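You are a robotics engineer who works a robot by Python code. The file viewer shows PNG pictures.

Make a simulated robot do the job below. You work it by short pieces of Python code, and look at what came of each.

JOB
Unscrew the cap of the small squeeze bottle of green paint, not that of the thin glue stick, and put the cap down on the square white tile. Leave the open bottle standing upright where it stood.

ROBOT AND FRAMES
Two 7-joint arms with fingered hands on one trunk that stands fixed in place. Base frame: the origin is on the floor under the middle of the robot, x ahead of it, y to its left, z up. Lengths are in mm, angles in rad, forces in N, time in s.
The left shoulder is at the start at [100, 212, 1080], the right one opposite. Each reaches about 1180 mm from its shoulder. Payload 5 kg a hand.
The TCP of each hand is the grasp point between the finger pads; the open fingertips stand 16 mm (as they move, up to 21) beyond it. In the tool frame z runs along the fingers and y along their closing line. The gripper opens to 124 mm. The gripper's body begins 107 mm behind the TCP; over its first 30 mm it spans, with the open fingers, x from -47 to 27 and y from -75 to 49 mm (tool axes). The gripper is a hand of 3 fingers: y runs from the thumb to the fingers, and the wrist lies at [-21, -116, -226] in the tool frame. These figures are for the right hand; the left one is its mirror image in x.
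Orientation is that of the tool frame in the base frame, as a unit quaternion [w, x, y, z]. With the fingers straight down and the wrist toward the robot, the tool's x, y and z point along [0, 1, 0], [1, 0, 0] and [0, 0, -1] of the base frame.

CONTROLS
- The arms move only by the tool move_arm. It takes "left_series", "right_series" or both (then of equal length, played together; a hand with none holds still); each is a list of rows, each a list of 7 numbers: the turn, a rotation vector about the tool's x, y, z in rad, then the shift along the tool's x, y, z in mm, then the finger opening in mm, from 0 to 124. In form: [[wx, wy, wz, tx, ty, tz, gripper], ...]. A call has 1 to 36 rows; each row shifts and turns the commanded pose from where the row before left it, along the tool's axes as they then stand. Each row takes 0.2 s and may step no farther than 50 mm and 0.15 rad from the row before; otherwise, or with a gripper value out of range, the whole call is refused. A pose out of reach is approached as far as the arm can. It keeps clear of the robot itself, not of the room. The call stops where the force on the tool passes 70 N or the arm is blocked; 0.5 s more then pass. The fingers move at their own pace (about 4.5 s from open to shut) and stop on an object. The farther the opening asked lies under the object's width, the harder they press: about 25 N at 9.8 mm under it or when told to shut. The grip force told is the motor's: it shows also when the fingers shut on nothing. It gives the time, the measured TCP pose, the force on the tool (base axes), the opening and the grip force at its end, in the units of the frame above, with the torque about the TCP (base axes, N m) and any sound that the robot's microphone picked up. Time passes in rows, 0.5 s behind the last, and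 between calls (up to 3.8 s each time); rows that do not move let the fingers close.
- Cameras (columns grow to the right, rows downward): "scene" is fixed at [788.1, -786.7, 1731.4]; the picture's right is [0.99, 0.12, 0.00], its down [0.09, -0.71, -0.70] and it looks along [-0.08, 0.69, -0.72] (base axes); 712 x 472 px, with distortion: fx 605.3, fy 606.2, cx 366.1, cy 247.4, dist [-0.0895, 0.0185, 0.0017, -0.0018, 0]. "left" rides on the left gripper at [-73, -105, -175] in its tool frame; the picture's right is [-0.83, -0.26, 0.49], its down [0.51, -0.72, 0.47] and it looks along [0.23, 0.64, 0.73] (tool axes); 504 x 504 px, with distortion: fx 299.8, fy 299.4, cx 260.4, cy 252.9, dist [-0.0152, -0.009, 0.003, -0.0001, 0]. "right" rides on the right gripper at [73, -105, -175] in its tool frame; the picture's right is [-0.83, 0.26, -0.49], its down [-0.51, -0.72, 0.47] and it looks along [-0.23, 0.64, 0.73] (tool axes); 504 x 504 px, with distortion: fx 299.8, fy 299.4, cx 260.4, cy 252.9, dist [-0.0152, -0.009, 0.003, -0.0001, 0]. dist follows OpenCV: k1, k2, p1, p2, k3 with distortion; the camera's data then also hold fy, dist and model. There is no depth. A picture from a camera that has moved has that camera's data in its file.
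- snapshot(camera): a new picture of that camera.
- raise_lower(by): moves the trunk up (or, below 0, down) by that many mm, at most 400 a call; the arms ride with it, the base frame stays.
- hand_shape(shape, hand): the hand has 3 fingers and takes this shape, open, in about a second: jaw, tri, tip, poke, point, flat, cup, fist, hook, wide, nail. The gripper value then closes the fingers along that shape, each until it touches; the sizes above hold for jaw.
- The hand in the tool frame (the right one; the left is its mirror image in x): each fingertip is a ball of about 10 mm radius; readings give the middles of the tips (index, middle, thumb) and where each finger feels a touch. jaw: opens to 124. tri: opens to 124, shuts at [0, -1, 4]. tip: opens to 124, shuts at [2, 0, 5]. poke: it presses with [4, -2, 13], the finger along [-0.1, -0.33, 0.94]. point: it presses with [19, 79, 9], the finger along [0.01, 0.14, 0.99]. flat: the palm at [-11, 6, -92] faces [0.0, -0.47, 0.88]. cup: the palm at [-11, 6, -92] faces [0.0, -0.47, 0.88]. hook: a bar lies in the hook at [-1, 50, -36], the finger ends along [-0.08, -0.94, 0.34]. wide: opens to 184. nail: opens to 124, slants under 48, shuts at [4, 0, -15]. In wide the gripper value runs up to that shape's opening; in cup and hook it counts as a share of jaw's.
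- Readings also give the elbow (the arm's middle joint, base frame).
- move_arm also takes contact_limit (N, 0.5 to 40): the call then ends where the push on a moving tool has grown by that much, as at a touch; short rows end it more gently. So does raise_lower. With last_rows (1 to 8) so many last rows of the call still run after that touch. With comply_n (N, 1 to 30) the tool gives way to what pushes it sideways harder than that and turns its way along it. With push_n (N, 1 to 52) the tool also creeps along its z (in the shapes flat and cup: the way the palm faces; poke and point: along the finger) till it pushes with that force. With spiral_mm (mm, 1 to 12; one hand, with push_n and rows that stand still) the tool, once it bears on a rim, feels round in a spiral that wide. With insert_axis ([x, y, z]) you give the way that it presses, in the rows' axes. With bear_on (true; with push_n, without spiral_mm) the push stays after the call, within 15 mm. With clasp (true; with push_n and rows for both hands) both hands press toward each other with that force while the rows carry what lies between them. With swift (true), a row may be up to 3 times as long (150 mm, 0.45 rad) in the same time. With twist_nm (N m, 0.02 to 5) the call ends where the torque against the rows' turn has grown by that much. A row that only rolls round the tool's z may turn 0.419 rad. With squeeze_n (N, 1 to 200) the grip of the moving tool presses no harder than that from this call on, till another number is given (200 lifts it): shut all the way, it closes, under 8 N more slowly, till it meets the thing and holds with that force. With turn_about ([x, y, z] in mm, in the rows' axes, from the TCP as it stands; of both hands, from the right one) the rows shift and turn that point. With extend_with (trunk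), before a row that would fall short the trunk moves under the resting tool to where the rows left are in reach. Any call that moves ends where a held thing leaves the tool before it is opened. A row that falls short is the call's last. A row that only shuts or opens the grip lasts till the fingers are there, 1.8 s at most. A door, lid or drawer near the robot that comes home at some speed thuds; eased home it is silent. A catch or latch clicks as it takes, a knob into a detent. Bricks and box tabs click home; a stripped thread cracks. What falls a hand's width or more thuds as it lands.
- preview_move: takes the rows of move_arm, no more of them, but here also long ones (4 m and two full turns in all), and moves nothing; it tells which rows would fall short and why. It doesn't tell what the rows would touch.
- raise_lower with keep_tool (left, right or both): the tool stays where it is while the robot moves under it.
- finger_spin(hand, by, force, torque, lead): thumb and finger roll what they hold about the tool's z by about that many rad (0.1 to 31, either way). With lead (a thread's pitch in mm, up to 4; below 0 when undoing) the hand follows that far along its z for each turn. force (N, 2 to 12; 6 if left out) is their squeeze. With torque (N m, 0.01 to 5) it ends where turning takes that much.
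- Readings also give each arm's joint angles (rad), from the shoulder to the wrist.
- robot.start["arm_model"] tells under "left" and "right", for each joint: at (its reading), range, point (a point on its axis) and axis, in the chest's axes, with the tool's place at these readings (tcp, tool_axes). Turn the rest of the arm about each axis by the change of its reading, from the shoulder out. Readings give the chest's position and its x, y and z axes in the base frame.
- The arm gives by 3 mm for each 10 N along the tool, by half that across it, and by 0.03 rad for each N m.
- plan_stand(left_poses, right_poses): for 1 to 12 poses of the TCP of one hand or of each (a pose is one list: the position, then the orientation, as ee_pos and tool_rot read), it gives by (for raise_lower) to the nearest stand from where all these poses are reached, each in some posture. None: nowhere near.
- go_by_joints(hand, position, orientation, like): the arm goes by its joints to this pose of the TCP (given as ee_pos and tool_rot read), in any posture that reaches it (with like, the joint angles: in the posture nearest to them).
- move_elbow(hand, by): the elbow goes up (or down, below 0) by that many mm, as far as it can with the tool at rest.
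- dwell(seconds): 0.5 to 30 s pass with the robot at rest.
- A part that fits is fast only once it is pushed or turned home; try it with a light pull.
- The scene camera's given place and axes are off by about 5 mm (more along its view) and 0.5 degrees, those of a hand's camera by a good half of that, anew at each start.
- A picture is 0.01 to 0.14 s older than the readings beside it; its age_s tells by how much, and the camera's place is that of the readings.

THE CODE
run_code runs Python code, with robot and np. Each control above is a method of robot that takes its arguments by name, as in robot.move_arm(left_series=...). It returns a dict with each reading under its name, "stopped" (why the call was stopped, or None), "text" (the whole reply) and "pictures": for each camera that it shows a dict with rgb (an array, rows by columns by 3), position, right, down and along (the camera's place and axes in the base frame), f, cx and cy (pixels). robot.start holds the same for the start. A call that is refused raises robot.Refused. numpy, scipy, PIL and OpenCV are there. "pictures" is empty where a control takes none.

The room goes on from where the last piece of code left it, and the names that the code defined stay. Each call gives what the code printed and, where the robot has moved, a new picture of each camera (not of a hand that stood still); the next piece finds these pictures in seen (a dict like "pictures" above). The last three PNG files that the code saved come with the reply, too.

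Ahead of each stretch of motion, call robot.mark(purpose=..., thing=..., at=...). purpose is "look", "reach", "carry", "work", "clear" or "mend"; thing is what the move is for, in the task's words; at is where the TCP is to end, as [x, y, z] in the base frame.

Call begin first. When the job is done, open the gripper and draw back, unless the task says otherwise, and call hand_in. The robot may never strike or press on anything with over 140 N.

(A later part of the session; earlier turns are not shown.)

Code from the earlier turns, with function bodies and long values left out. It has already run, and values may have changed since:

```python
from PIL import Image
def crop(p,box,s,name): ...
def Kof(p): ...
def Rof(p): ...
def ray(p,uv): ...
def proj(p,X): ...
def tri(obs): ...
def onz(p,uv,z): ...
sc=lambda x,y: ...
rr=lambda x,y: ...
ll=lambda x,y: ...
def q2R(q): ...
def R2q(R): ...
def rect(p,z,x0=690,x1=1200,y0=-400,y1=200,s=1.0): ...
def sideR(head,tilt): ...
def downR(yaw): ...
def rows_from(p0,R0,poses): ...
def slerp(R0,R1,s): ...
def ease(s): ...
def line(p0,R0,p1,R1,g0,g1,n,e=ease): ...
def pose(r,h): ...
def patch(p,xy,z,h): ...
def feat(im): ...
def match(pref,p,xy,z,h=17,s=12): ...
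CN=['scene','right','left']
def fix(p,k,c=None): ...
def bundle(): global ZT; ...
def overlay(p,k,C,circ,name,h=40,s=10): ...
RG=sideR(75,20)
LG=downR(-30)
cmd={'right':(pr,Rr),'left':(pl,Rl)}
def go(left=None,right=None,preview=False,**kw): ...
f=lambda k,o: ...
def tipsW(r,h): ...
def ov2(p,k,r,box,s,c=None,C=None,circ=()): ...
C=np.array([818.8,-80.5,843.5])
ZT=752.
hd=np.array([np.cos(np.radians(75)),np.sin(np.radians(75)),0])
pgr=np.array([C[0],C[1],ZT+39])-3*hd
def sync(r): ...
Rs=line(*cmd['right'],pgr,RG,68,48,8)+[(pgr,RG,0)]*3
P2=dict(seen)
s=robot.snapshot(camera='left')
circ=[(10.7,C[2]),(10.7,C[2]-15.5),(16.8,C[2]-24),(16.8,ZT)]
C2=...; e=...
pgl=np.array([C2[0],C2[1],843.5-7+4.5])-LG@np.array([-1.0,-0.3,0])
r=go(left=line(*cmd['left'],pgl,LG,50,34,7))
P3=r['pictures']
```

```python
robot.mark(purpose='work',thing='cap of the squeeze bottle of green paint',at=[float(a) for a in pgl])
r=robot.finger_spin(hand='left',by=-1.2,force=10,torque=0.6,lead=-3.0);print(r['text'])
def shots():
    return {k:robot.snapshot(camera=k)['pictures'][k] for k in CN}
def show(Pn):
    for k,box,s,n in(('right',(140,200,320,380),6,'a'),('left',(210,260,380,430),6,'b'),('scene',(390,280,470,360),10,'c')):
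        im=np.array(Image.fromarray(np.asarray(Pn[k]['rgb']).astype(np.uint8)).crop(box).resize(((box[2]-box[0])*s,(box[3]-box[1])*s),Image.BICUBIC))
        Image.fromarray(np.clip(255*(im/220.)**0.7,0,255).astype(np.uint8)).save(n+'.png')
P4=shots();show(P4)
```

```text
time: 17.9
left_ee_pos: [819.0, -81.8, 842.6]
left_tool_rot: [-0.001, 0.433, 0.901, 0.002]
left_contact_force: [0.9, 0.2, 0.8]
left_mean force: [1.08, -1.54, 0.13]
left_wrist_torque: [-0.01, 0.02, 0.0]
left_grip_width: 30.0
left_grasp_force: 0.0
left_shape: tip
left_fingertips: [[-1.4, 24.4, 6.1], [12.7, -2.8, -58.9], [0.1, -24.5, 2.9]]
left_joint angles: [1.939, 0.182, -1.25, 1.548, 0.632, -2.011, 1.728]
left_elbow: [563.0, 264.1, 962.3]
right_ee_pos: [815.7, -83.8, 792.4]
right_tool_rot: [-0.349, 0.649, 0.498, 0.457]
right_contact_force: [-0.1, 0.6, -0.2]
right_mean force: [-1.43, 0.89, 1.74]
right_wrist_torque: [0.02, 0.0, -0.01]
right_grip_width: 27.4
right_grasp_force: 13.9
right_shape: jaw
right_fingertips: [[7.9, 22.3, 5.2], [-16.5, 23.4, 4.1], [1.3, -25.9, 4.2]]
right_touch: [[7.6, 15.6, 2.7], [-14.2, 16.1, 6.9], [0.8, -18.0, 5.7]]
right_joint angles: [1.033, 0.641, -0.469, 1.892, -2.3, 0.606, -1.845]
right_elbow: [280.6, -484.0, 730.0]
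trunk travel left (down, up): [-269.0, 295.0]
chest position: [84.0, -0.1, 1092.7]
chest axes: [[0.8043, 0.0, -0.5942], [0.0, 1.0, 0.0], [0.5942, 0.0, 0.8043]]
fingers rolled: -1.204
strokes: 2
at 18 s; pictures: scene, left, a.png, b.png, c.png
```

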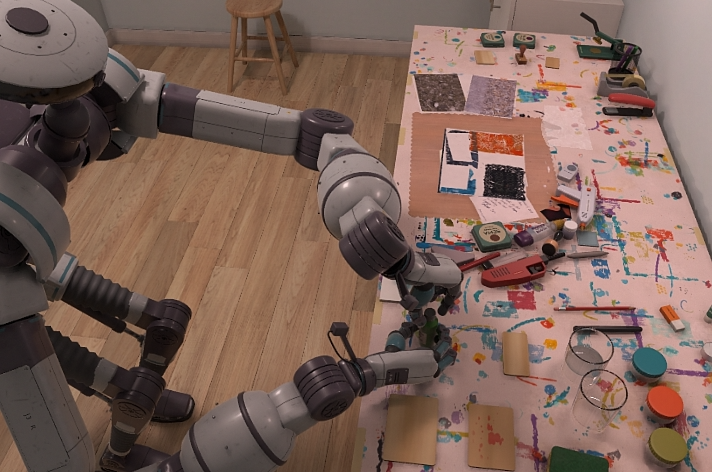

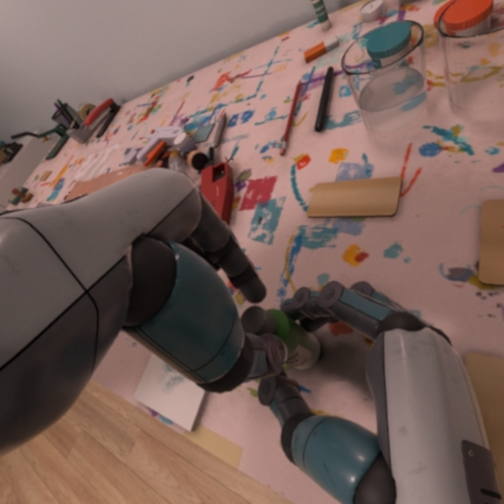

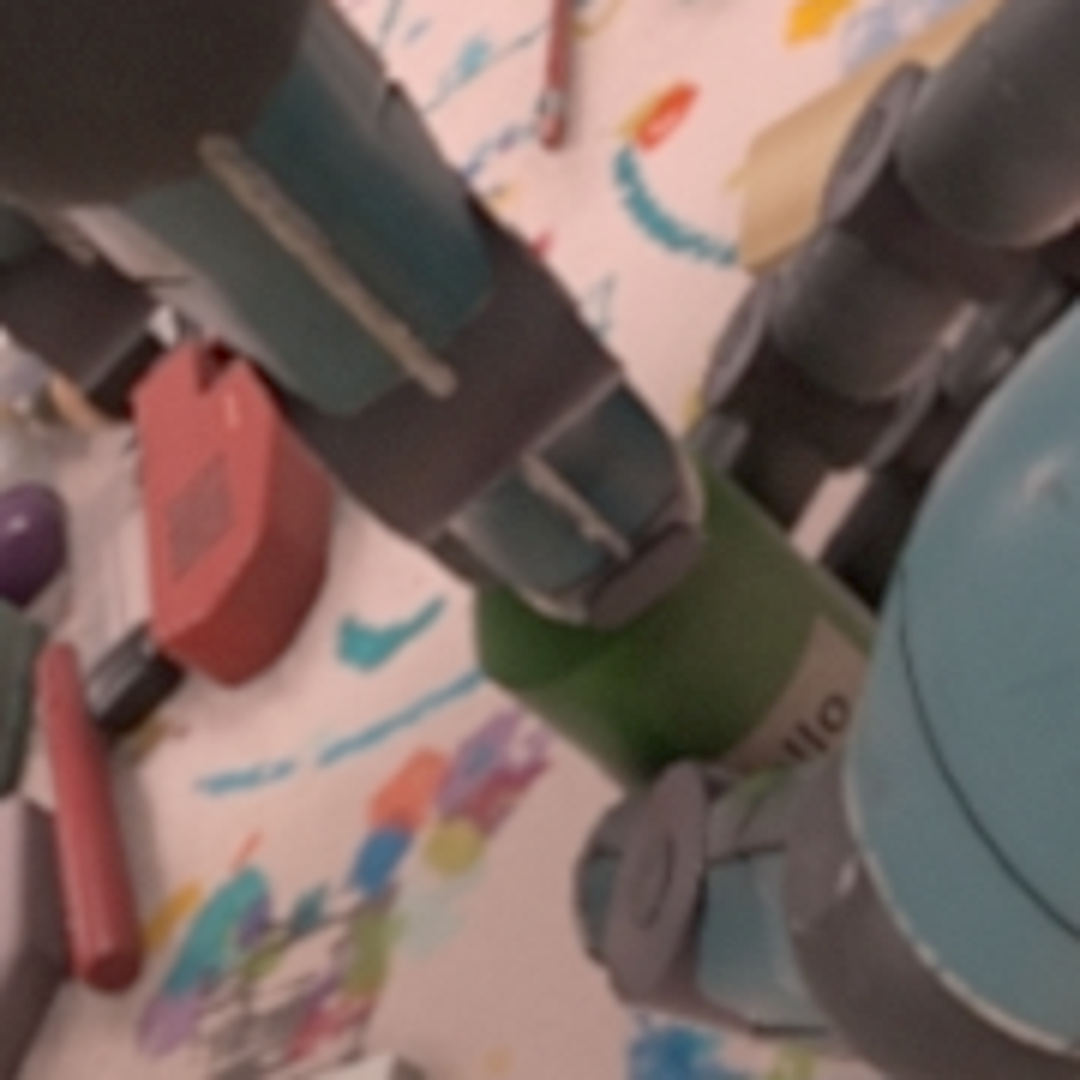

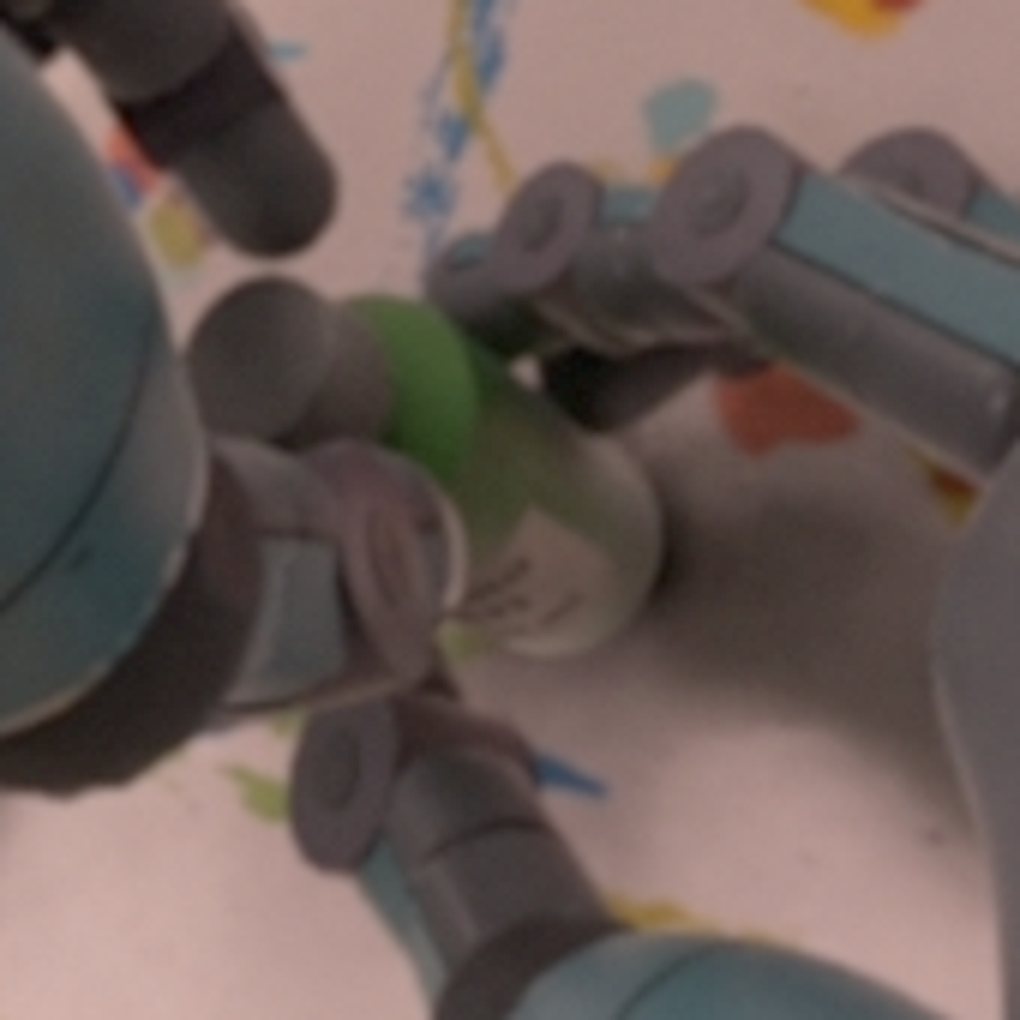

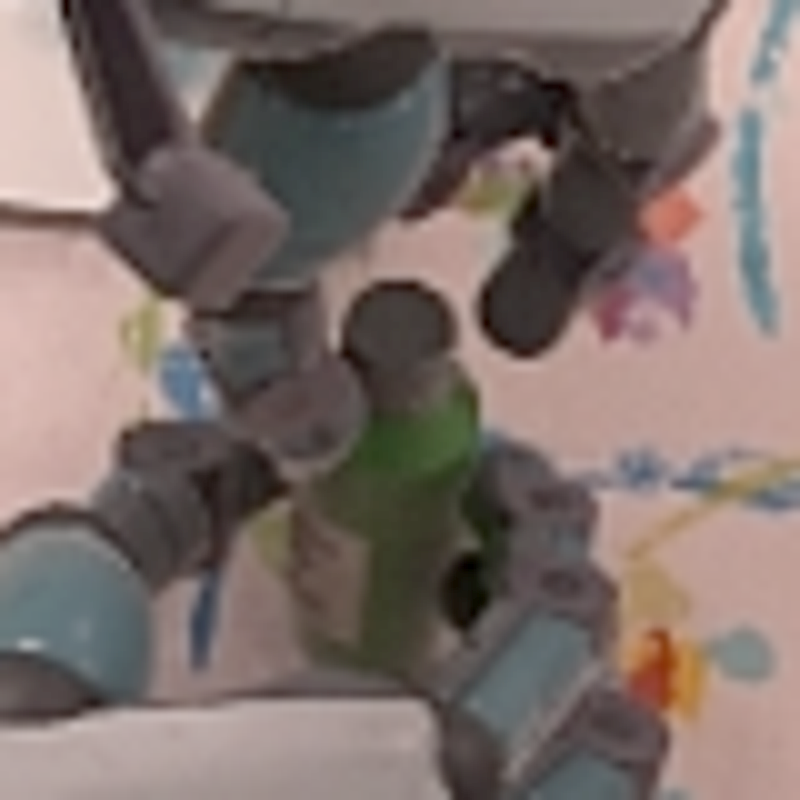

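```python
p,R=pose(r,'left')
ol=(fix(P4['left'],'left'),(210+258/6-.5,260+355/6-.5));os_=(fix(P4['scene'],'scene'),(390+39.9-.5,280+32.5-.5))
X,e=tri([ol,os_]);print(X,e,R.T@(X-p))
for z in(842,844,846): X1=onz(*ol,z);print(X1,R.T@(X1-p),onz(*os_,z))
circ=[(10.5,X[2]),(10.5,X[2]-15.5),(16.8,C[2]-24),(16.8,ZT)]
Image.fromarray(ov2(P4['right'],'right',r,(140,200,320,380),6,C=X,circ=circ)).save('a.png')
Image.fromarray(ov2(P4['left'],'left',r,(220,270,340,390),9,C=X,circ=circ)).save('b.png')
Image.fromarray(ov2(P4['scene'],'scene',r,(390,280,470,360),10,C=X,circ=circ)).save('c.png')
```

```text
[814.113 -90.688 857.405] [array([0.2, 0.2]), array([ 0. , -0.1])] [ -3.834  -9.328 -14.844]
[817.113 -79.375 842.   ] [3.07  0.04  0.611] [814.497 -78.665 842.   ]
[816.735 -80.814 844.   ] [ 2.19  -1.148 -1.395] [814.437 -80.257 844.   ]
[816.358 -82.252 846.   ] [ 1.309 -2.336 -3.402] [814.378 -81.849 846.   ]
at 18 s; pictures: a.png, b.png, c.png
```

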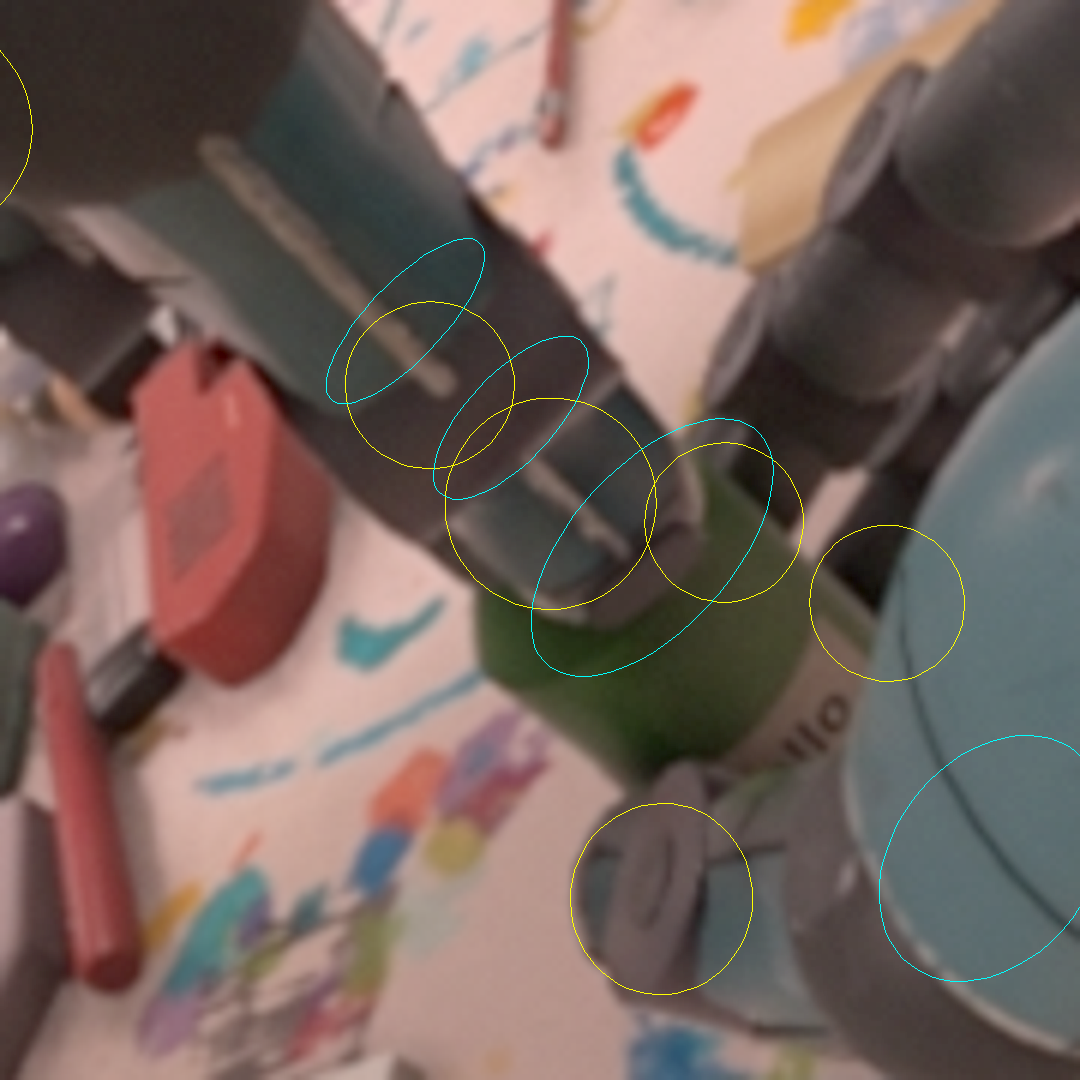

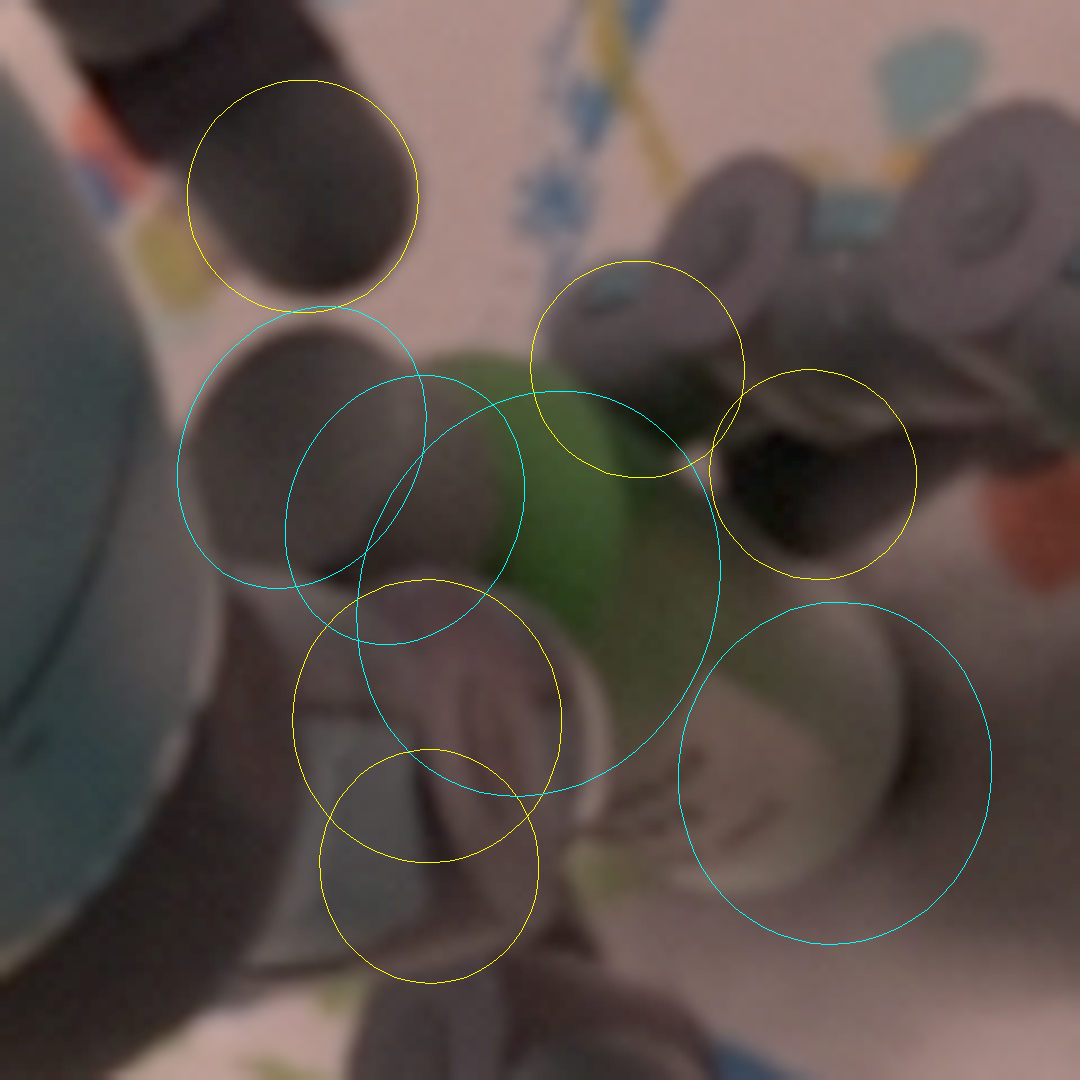

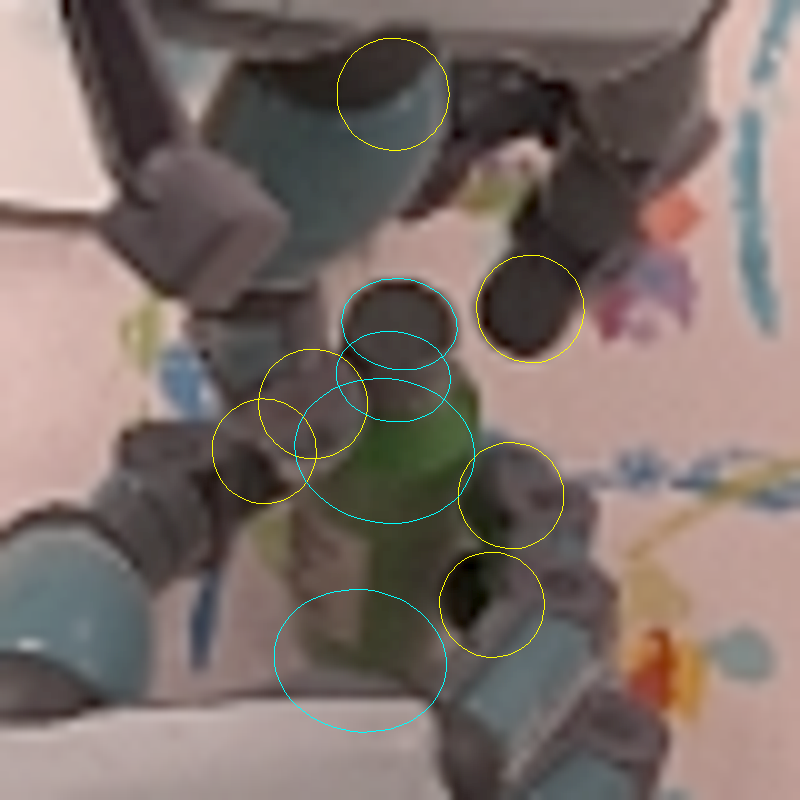

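```python
robot.mark(purpose='work',thing='cap of the squeeze bottle of green paint',at=[816.3,-80.2,843.0])
r=robot.move_arm(left_series=[[0,0,0,1.5,-0.55,0.75,26],[0,0,0,1.5,-0.55,0.75,26]]);print(r['left_ee_pos'],r['stopped'])
r=robot.finger_spin(hand='left',by=-7.0,force=8,lead=-3.0);print(r['text'])
P5=shots();show(P5)
```

```text
[816.0, -79.7, 839.6] None
time: 76.7
left_ee_pos: [824.0, -74.7, 844.7]
left_tool_rot: [0.008, -0.24, 0.971, -0.004]
left_contact_force: [2.3, 0.2, -0.1]
left_mean force: [2.15, -0.03, 0.12]
left_wrist_torque: [0.03, 0.0, 0.01]
left_grip_width: 1.5
left_grasp_force: 8.4
left_shape: tip
left_fingertips: [[-4.5, 7.2, 5.0], [12.0, -3.6, -58.5], [-1.5, -12.9, 3.1]]
left_touch: [[2.5, 1.9, 5.4], -, [5.2, -6.1, 4.2]]
left_joint angles: [2.421, -0.091, -2.047, 0.934, 1.927, -1.941, 2.964]
left_elbow: [567.4, 134.6, 1163.4]
right_ee_pos: [816.5, -83.4, 793.3]
right_tool_rot: [-0.349, 0.648, 0.5, 0.457]
right_contact_force: [-2.4, 0.4, 1.1]
right_mean force: [-2.49, 0.31, 0.63]
right_wrist_torque: [-0.02, -0.11, -0.01]
right_grip_width: 26.8
right_grasp_force: 13.7
right_shape: jaw
right_fingertips: [[8.5, 21.7, 4.2], [-14.7, 23.9, 5.2], [-0.1, -25.4, 4.4]]
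right_touch: [[8.4, 15.1, 4.1], [-13.3, 15.4, 8.4], [1.0, -18.3, 4.4]]
right_joint angles: [1.031, 0.642, -0.471, 1.894, -2.3, 0.6, -1.845]
right_elbow: [281.5, -482.9, 730.2]
trunk travel left (down, up): [-269.0, 295.0]
chest position: [83.8, -0.1, 1092.9]
chest axes: [[0.8045, 0.0, -0.594], [0.0, 1.0, 0.0], [0.594, 0.0, 0.8045]]
fingers rolled: -6.667
strokes: 8
stopped: the grip shut on nothing
at 77 s; pictures: scene, left, a.png, b.png, c.png
```

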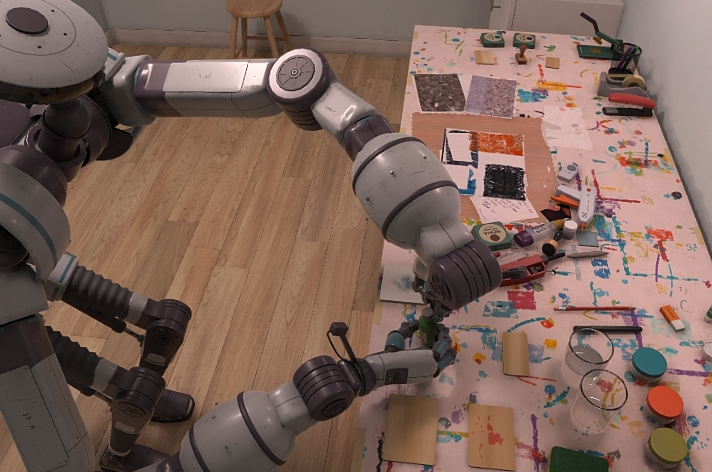

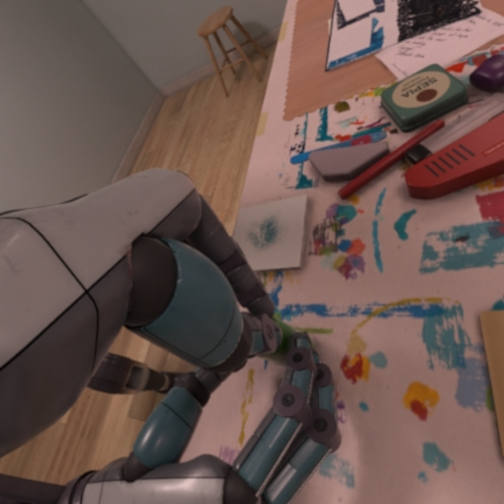

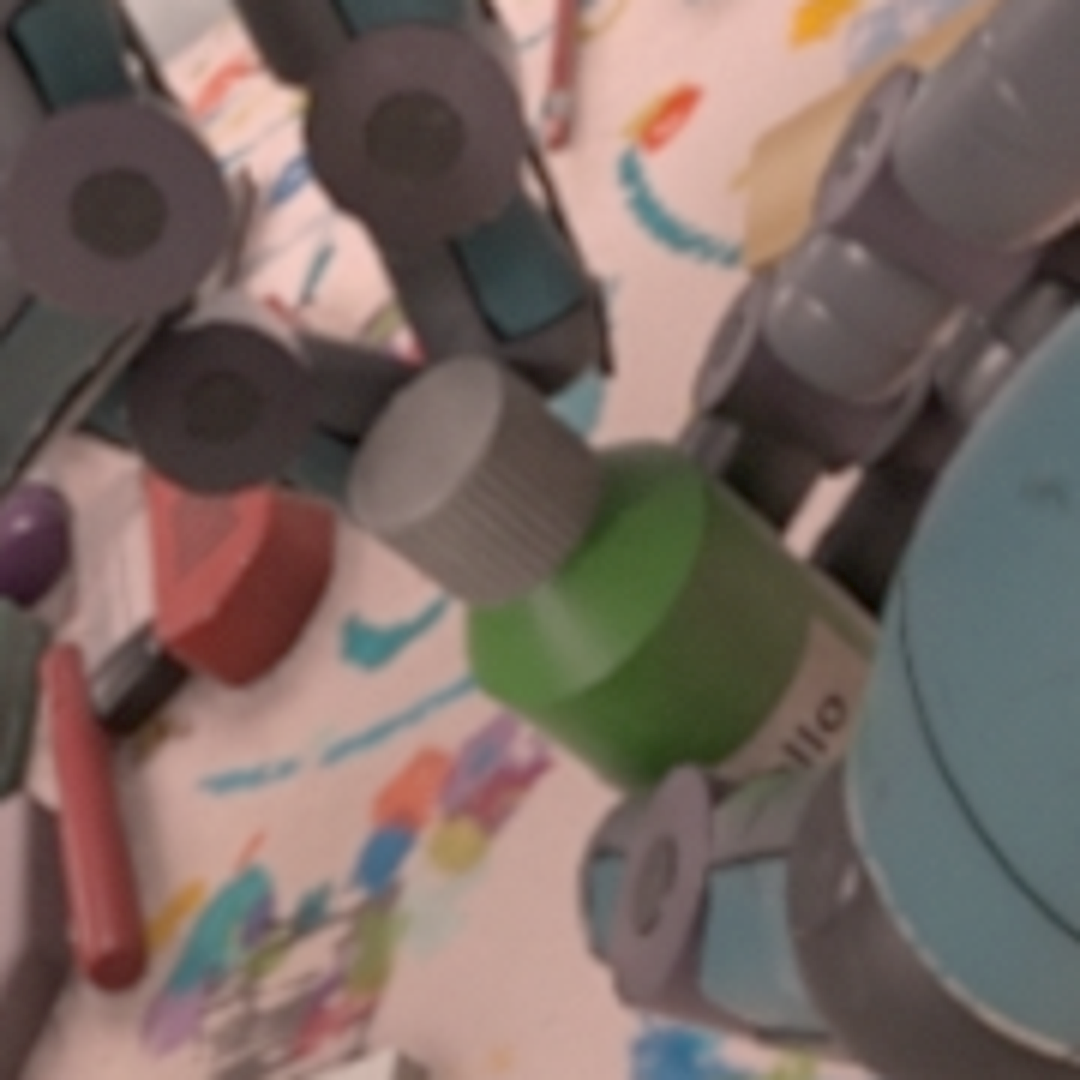

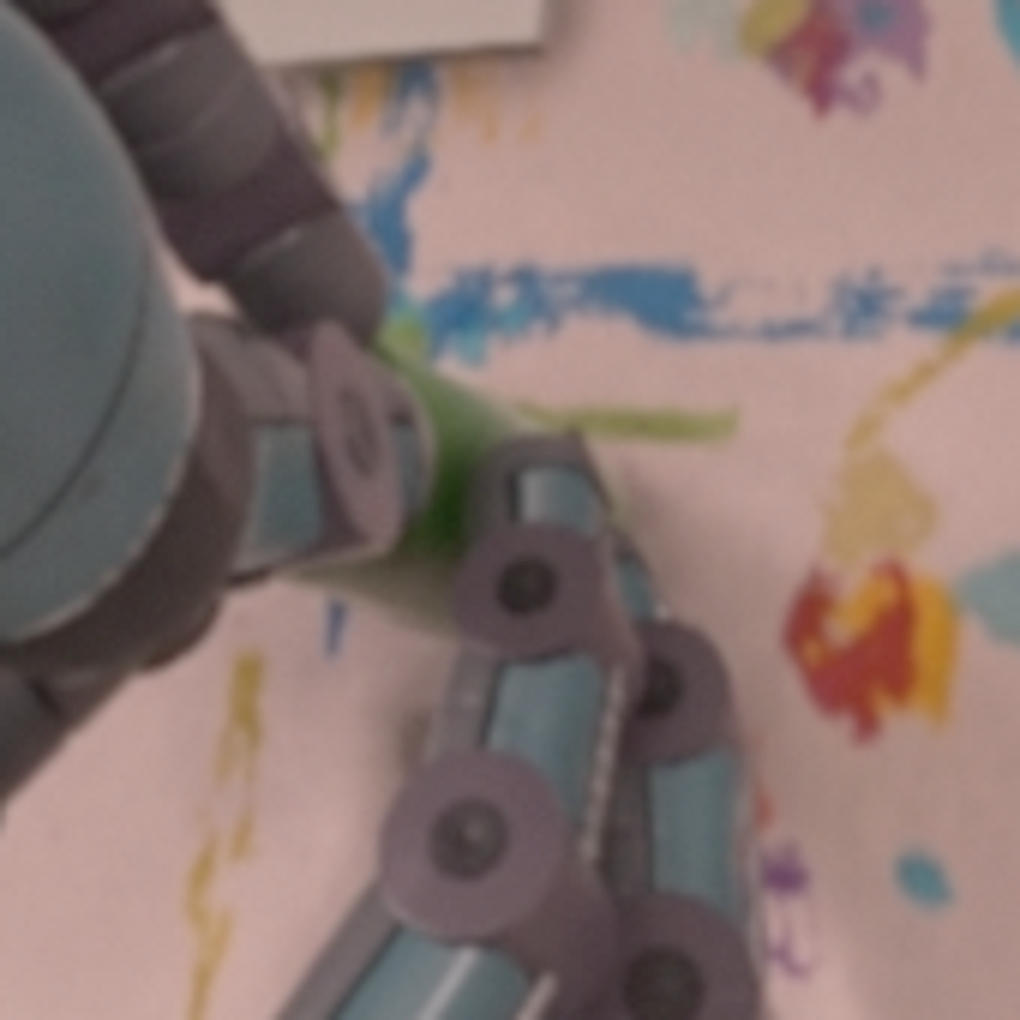

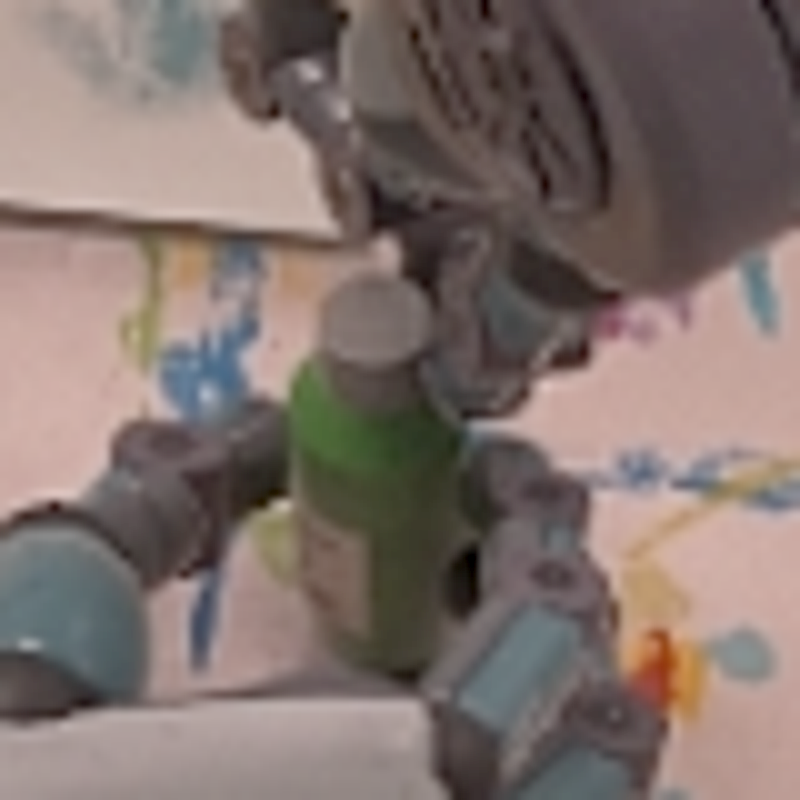

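```python
p,R=pose(r,'left');cmd['left']=(p,R)
def yawof(R): return np.degrees(np.arctan2(R[1,1],R[0,1]))
y0=yawof(R);print(y0)
ax=np.array([815.3,-80.4,844.5])
L=[(p,R,42)]
for i,(s,dy) in enumerate(((.3,3),(.7,9),(1,17))):
    L.append((p+(ax-p)*s,downR(y0-dy),42))
ys=np.linspace(y0-17,-122,19)[1:]
L+=[(ax,downR(y),42) for y in ys]+[(ax,downR(-128),40),(ax,downR(-130),36)]
print(len(L),go(left=L,preview=True)['text'])
```

```text
117.76231219215913
24 every row is in reach
left fingertips at the last pose, as now bent (base frame): [[809.0, -83.0, 839.0], [828.0, -84.0, 902.0], [823.0, -70.0, 841.0]]
at 77 s; pictures: scene
```

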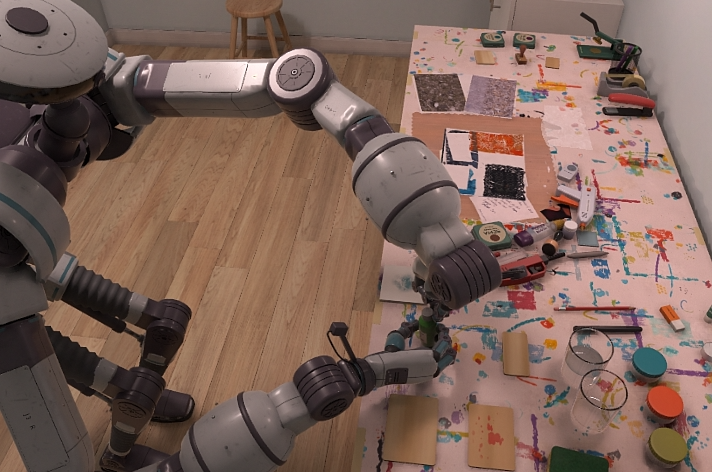

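```python
robot.mark(purpose='mend',thing='cap of the squeeze bottle of green paint',at=[float(a) for a in ax])
rows=rows_from(*cmd['left'],L)
rows=[[0.0 if abs(a)<1e-7 else a for a in row] for row in rows]
r=robot.move_arm(left_series=rows);print(r['text']);cmd['left']=L[-1][:2]
P6=shots();show(P6)
```

```text
time: 82.8
left_ee_pos: [816.5, -80.5, 842.9]
left_tool_rot: [0.002, 0.94, -0.342, 0.002]
left_contact_force: [0.0, -0.2, -0.1]
left_wrist_torque: [0.01, -0.01, 0.01]
left_grip_width: 35.0
left_grasp_force: 0.1
left_shape: tip
left_fingertips: [[-1.7, 27.1, 4.6], [12.5, -4.3, -57.1], [-0.6, -28.5, 3.5]]
left_joint angles: [2.168, 0.234, -1.522, 1.035, 2.162, -1.518, -1.484]
left_elbow: [574.2, 287.3, 1065.7]
right_ee_pos: [816.6, -83.3, 791.3]
right_tool_rot: [-0.349, 0.65, 0.498, 0.456]
right_contact_force: [0.0, 0.5, -0.5]
right_wrist_torque: [-0.01, 0.0, -0.01]
right_grip_width: 26.9
right_grasp_force: 14.2
right_shape: jaw
right_fingertips: [[8.5, 21.7, 4.2], [-15.3, 23.2, 4.8], [1.2, -25.7, 4.5]]
right_touch: [[7.3, 14.7, 3.8], [-13.5, 16.5, 8.2], [1.5, -18.1, 4.6]]
right_joint angles: [1.033, 0.641, -0.471, 1.892, -2.3, 0.604, -1.843]
right_elbow: [280.9, -483.5, 729.1]
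left joints allow a turn about the tool's z of: [1.571, -4.363]
trunk travel left (down, up): [-269.0, 295.0]
chest position: [83.9, -0.1, 1093.1]
chest axes: [[0.8045, -0.0001, -0.5939], [0.0001, 1.0, 0.0], [0.5939, 0.0, 0.8045]]
at 83 s; pictures: scene, left, a.png, b.png, c.png
```

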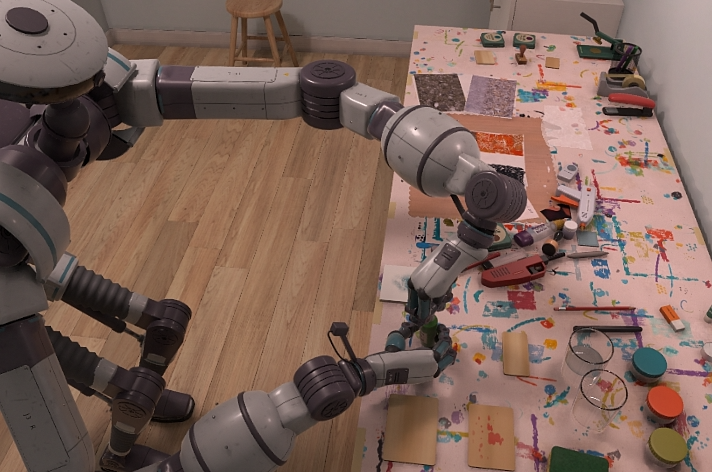

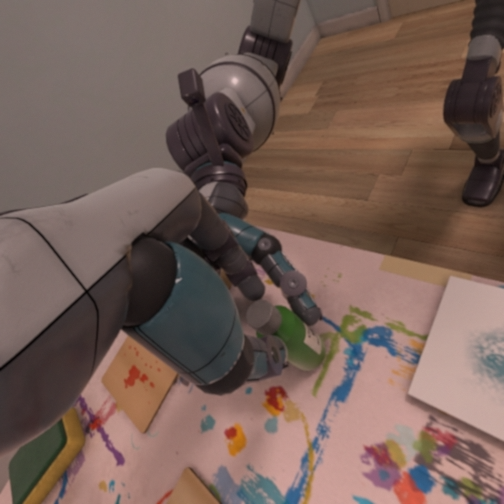

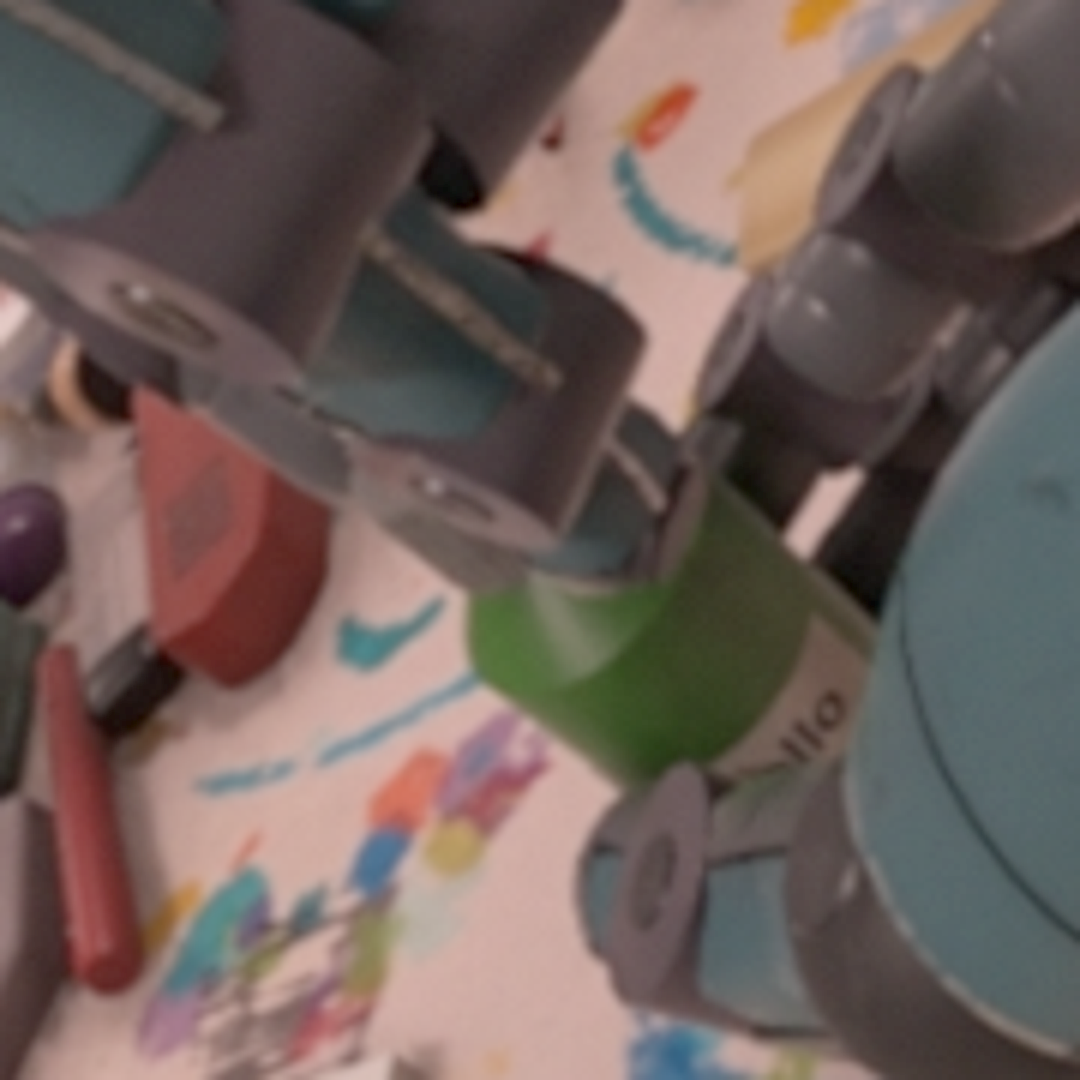

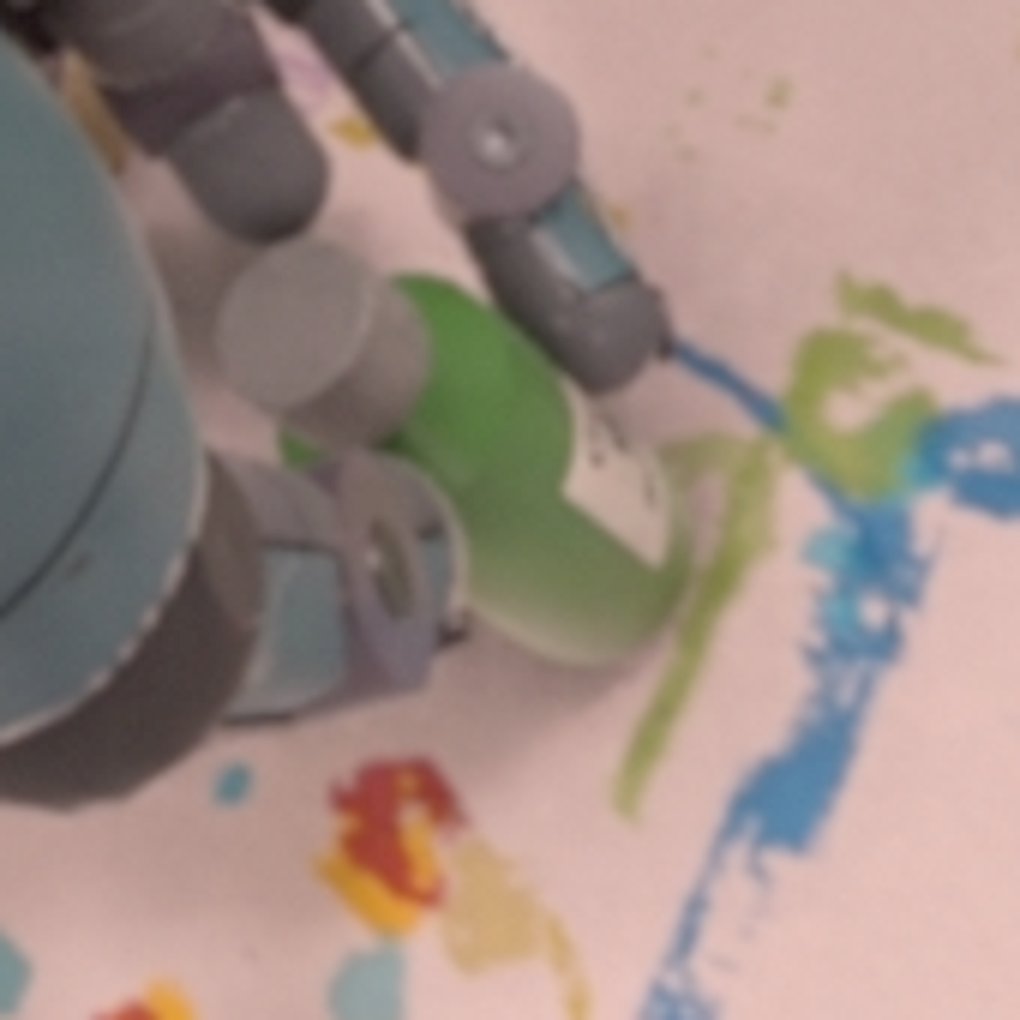

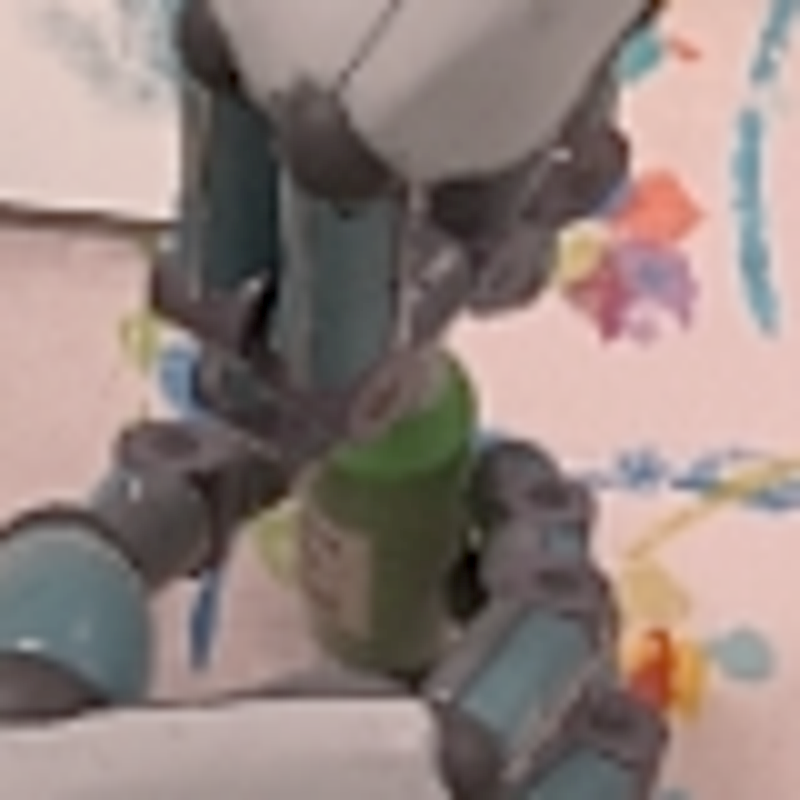

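```python
p,R=pose(r,'left')
ol=(fix(P6['left'],'left'),(210+291/6-.5,260+328/6-.5))
for z in(841,843,845): X1=onz(*ol,z);print(X1,R.T@(X1-p))
d=R.T@(onz(*ol,843)-p)-np.array([-1.0,-0.5,0]);print(d)
assert np.abs(d[:2]).max()<4
robot.mark(purpose='work',thing='cap of the squeeze bottle of green paint',at=[815.3,-80.4,841.0])
r=robot.move_arm(left_series=[[0,0,0,float(d[0])/2,float(d[1])/2,1.2,31],[0,0,0,float(d[0])/2,float(d[1])/2,1.2,27],[0,0,0,0,0,0,0]],squeeze_n=14);print(r['text'])
P7=shots();show(P7)
```

```text
[814.209 -81.084 841.   ] [-1.39   1.916  1.897]
[814.347 -79.62  843.   ] [-2.215  0.709 -0.11 ]
[814.486 -78.155 845.   ] [-3.039 -0.498 -2.117]
[-1.215  1.209 -0.11 ]
time: 84.8
left_ee_pos: [816.1, -80.3, 841.0]
left_tool_rot: [0.0, 0.94, -0.341, 0.001]
left_contact_force: [-0.3, -0.8, -0.3]
left_wrist_torque: [-0.01, -0.02, 0.02]
left_grip_width: 19.1
left_grasp_force: 14.6
left_shape: tip
left_fingertips: [[-1.8, 16.2, 5.6], [13.5, -3.9, -64.0], [-0.1, -19.2, 3.1]]
left_touch: [[-1.7, 9.7, 3.6], -, [0.2, -10.5, 2.7]]
left_joint angles: [2.164, 0.236, -1.522, 1.042, 2.159, -1.515, -1.478]
left_elbow: [575.2, 286.1, 1062.2]
right_ee_pos: [816.8, -83.1, 791.3]
right_tool_rot: [-0.348, 0.65, 0.499, 0.456]
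right_contact_force: [0.1, 0.1, 1.1]
right_wrist_torque: [-0.03, 0.02, -0.03]
right_grip_width: 26.9
right_grasp_force: 14.0
right_shape: jaw
right_fingertips: [[8.5, 21.7, 4.2], [-15.3, 23.2, 4.8], [1.2, -25.7, 4.5]]
right_touch: [[8.5, 15.2, 3.9], [-14.1, 15.9, 8.7], [1.7, -18.4, 5.1]]
right_joint angles: [1.033, 0.641, -0.471, 1.892, -2.302, 0.604, -1.843]
right_elbow: [280.9, -483.5, 729.1]
left joints allow a turn about the tool's z of: [1.571, -4.363]
trunk travel left (down, up): [-269.0, 295.0]
chest position: [84.0, -0.1, 1093.1]
chest axes: [[0.8045, 0.0, -0.594], [0.0, 1.0, 0.0], [0.594, 0.0, 0.8045]]
at 85 s; pictures: scene, left, a.png, b.png, c.png
```

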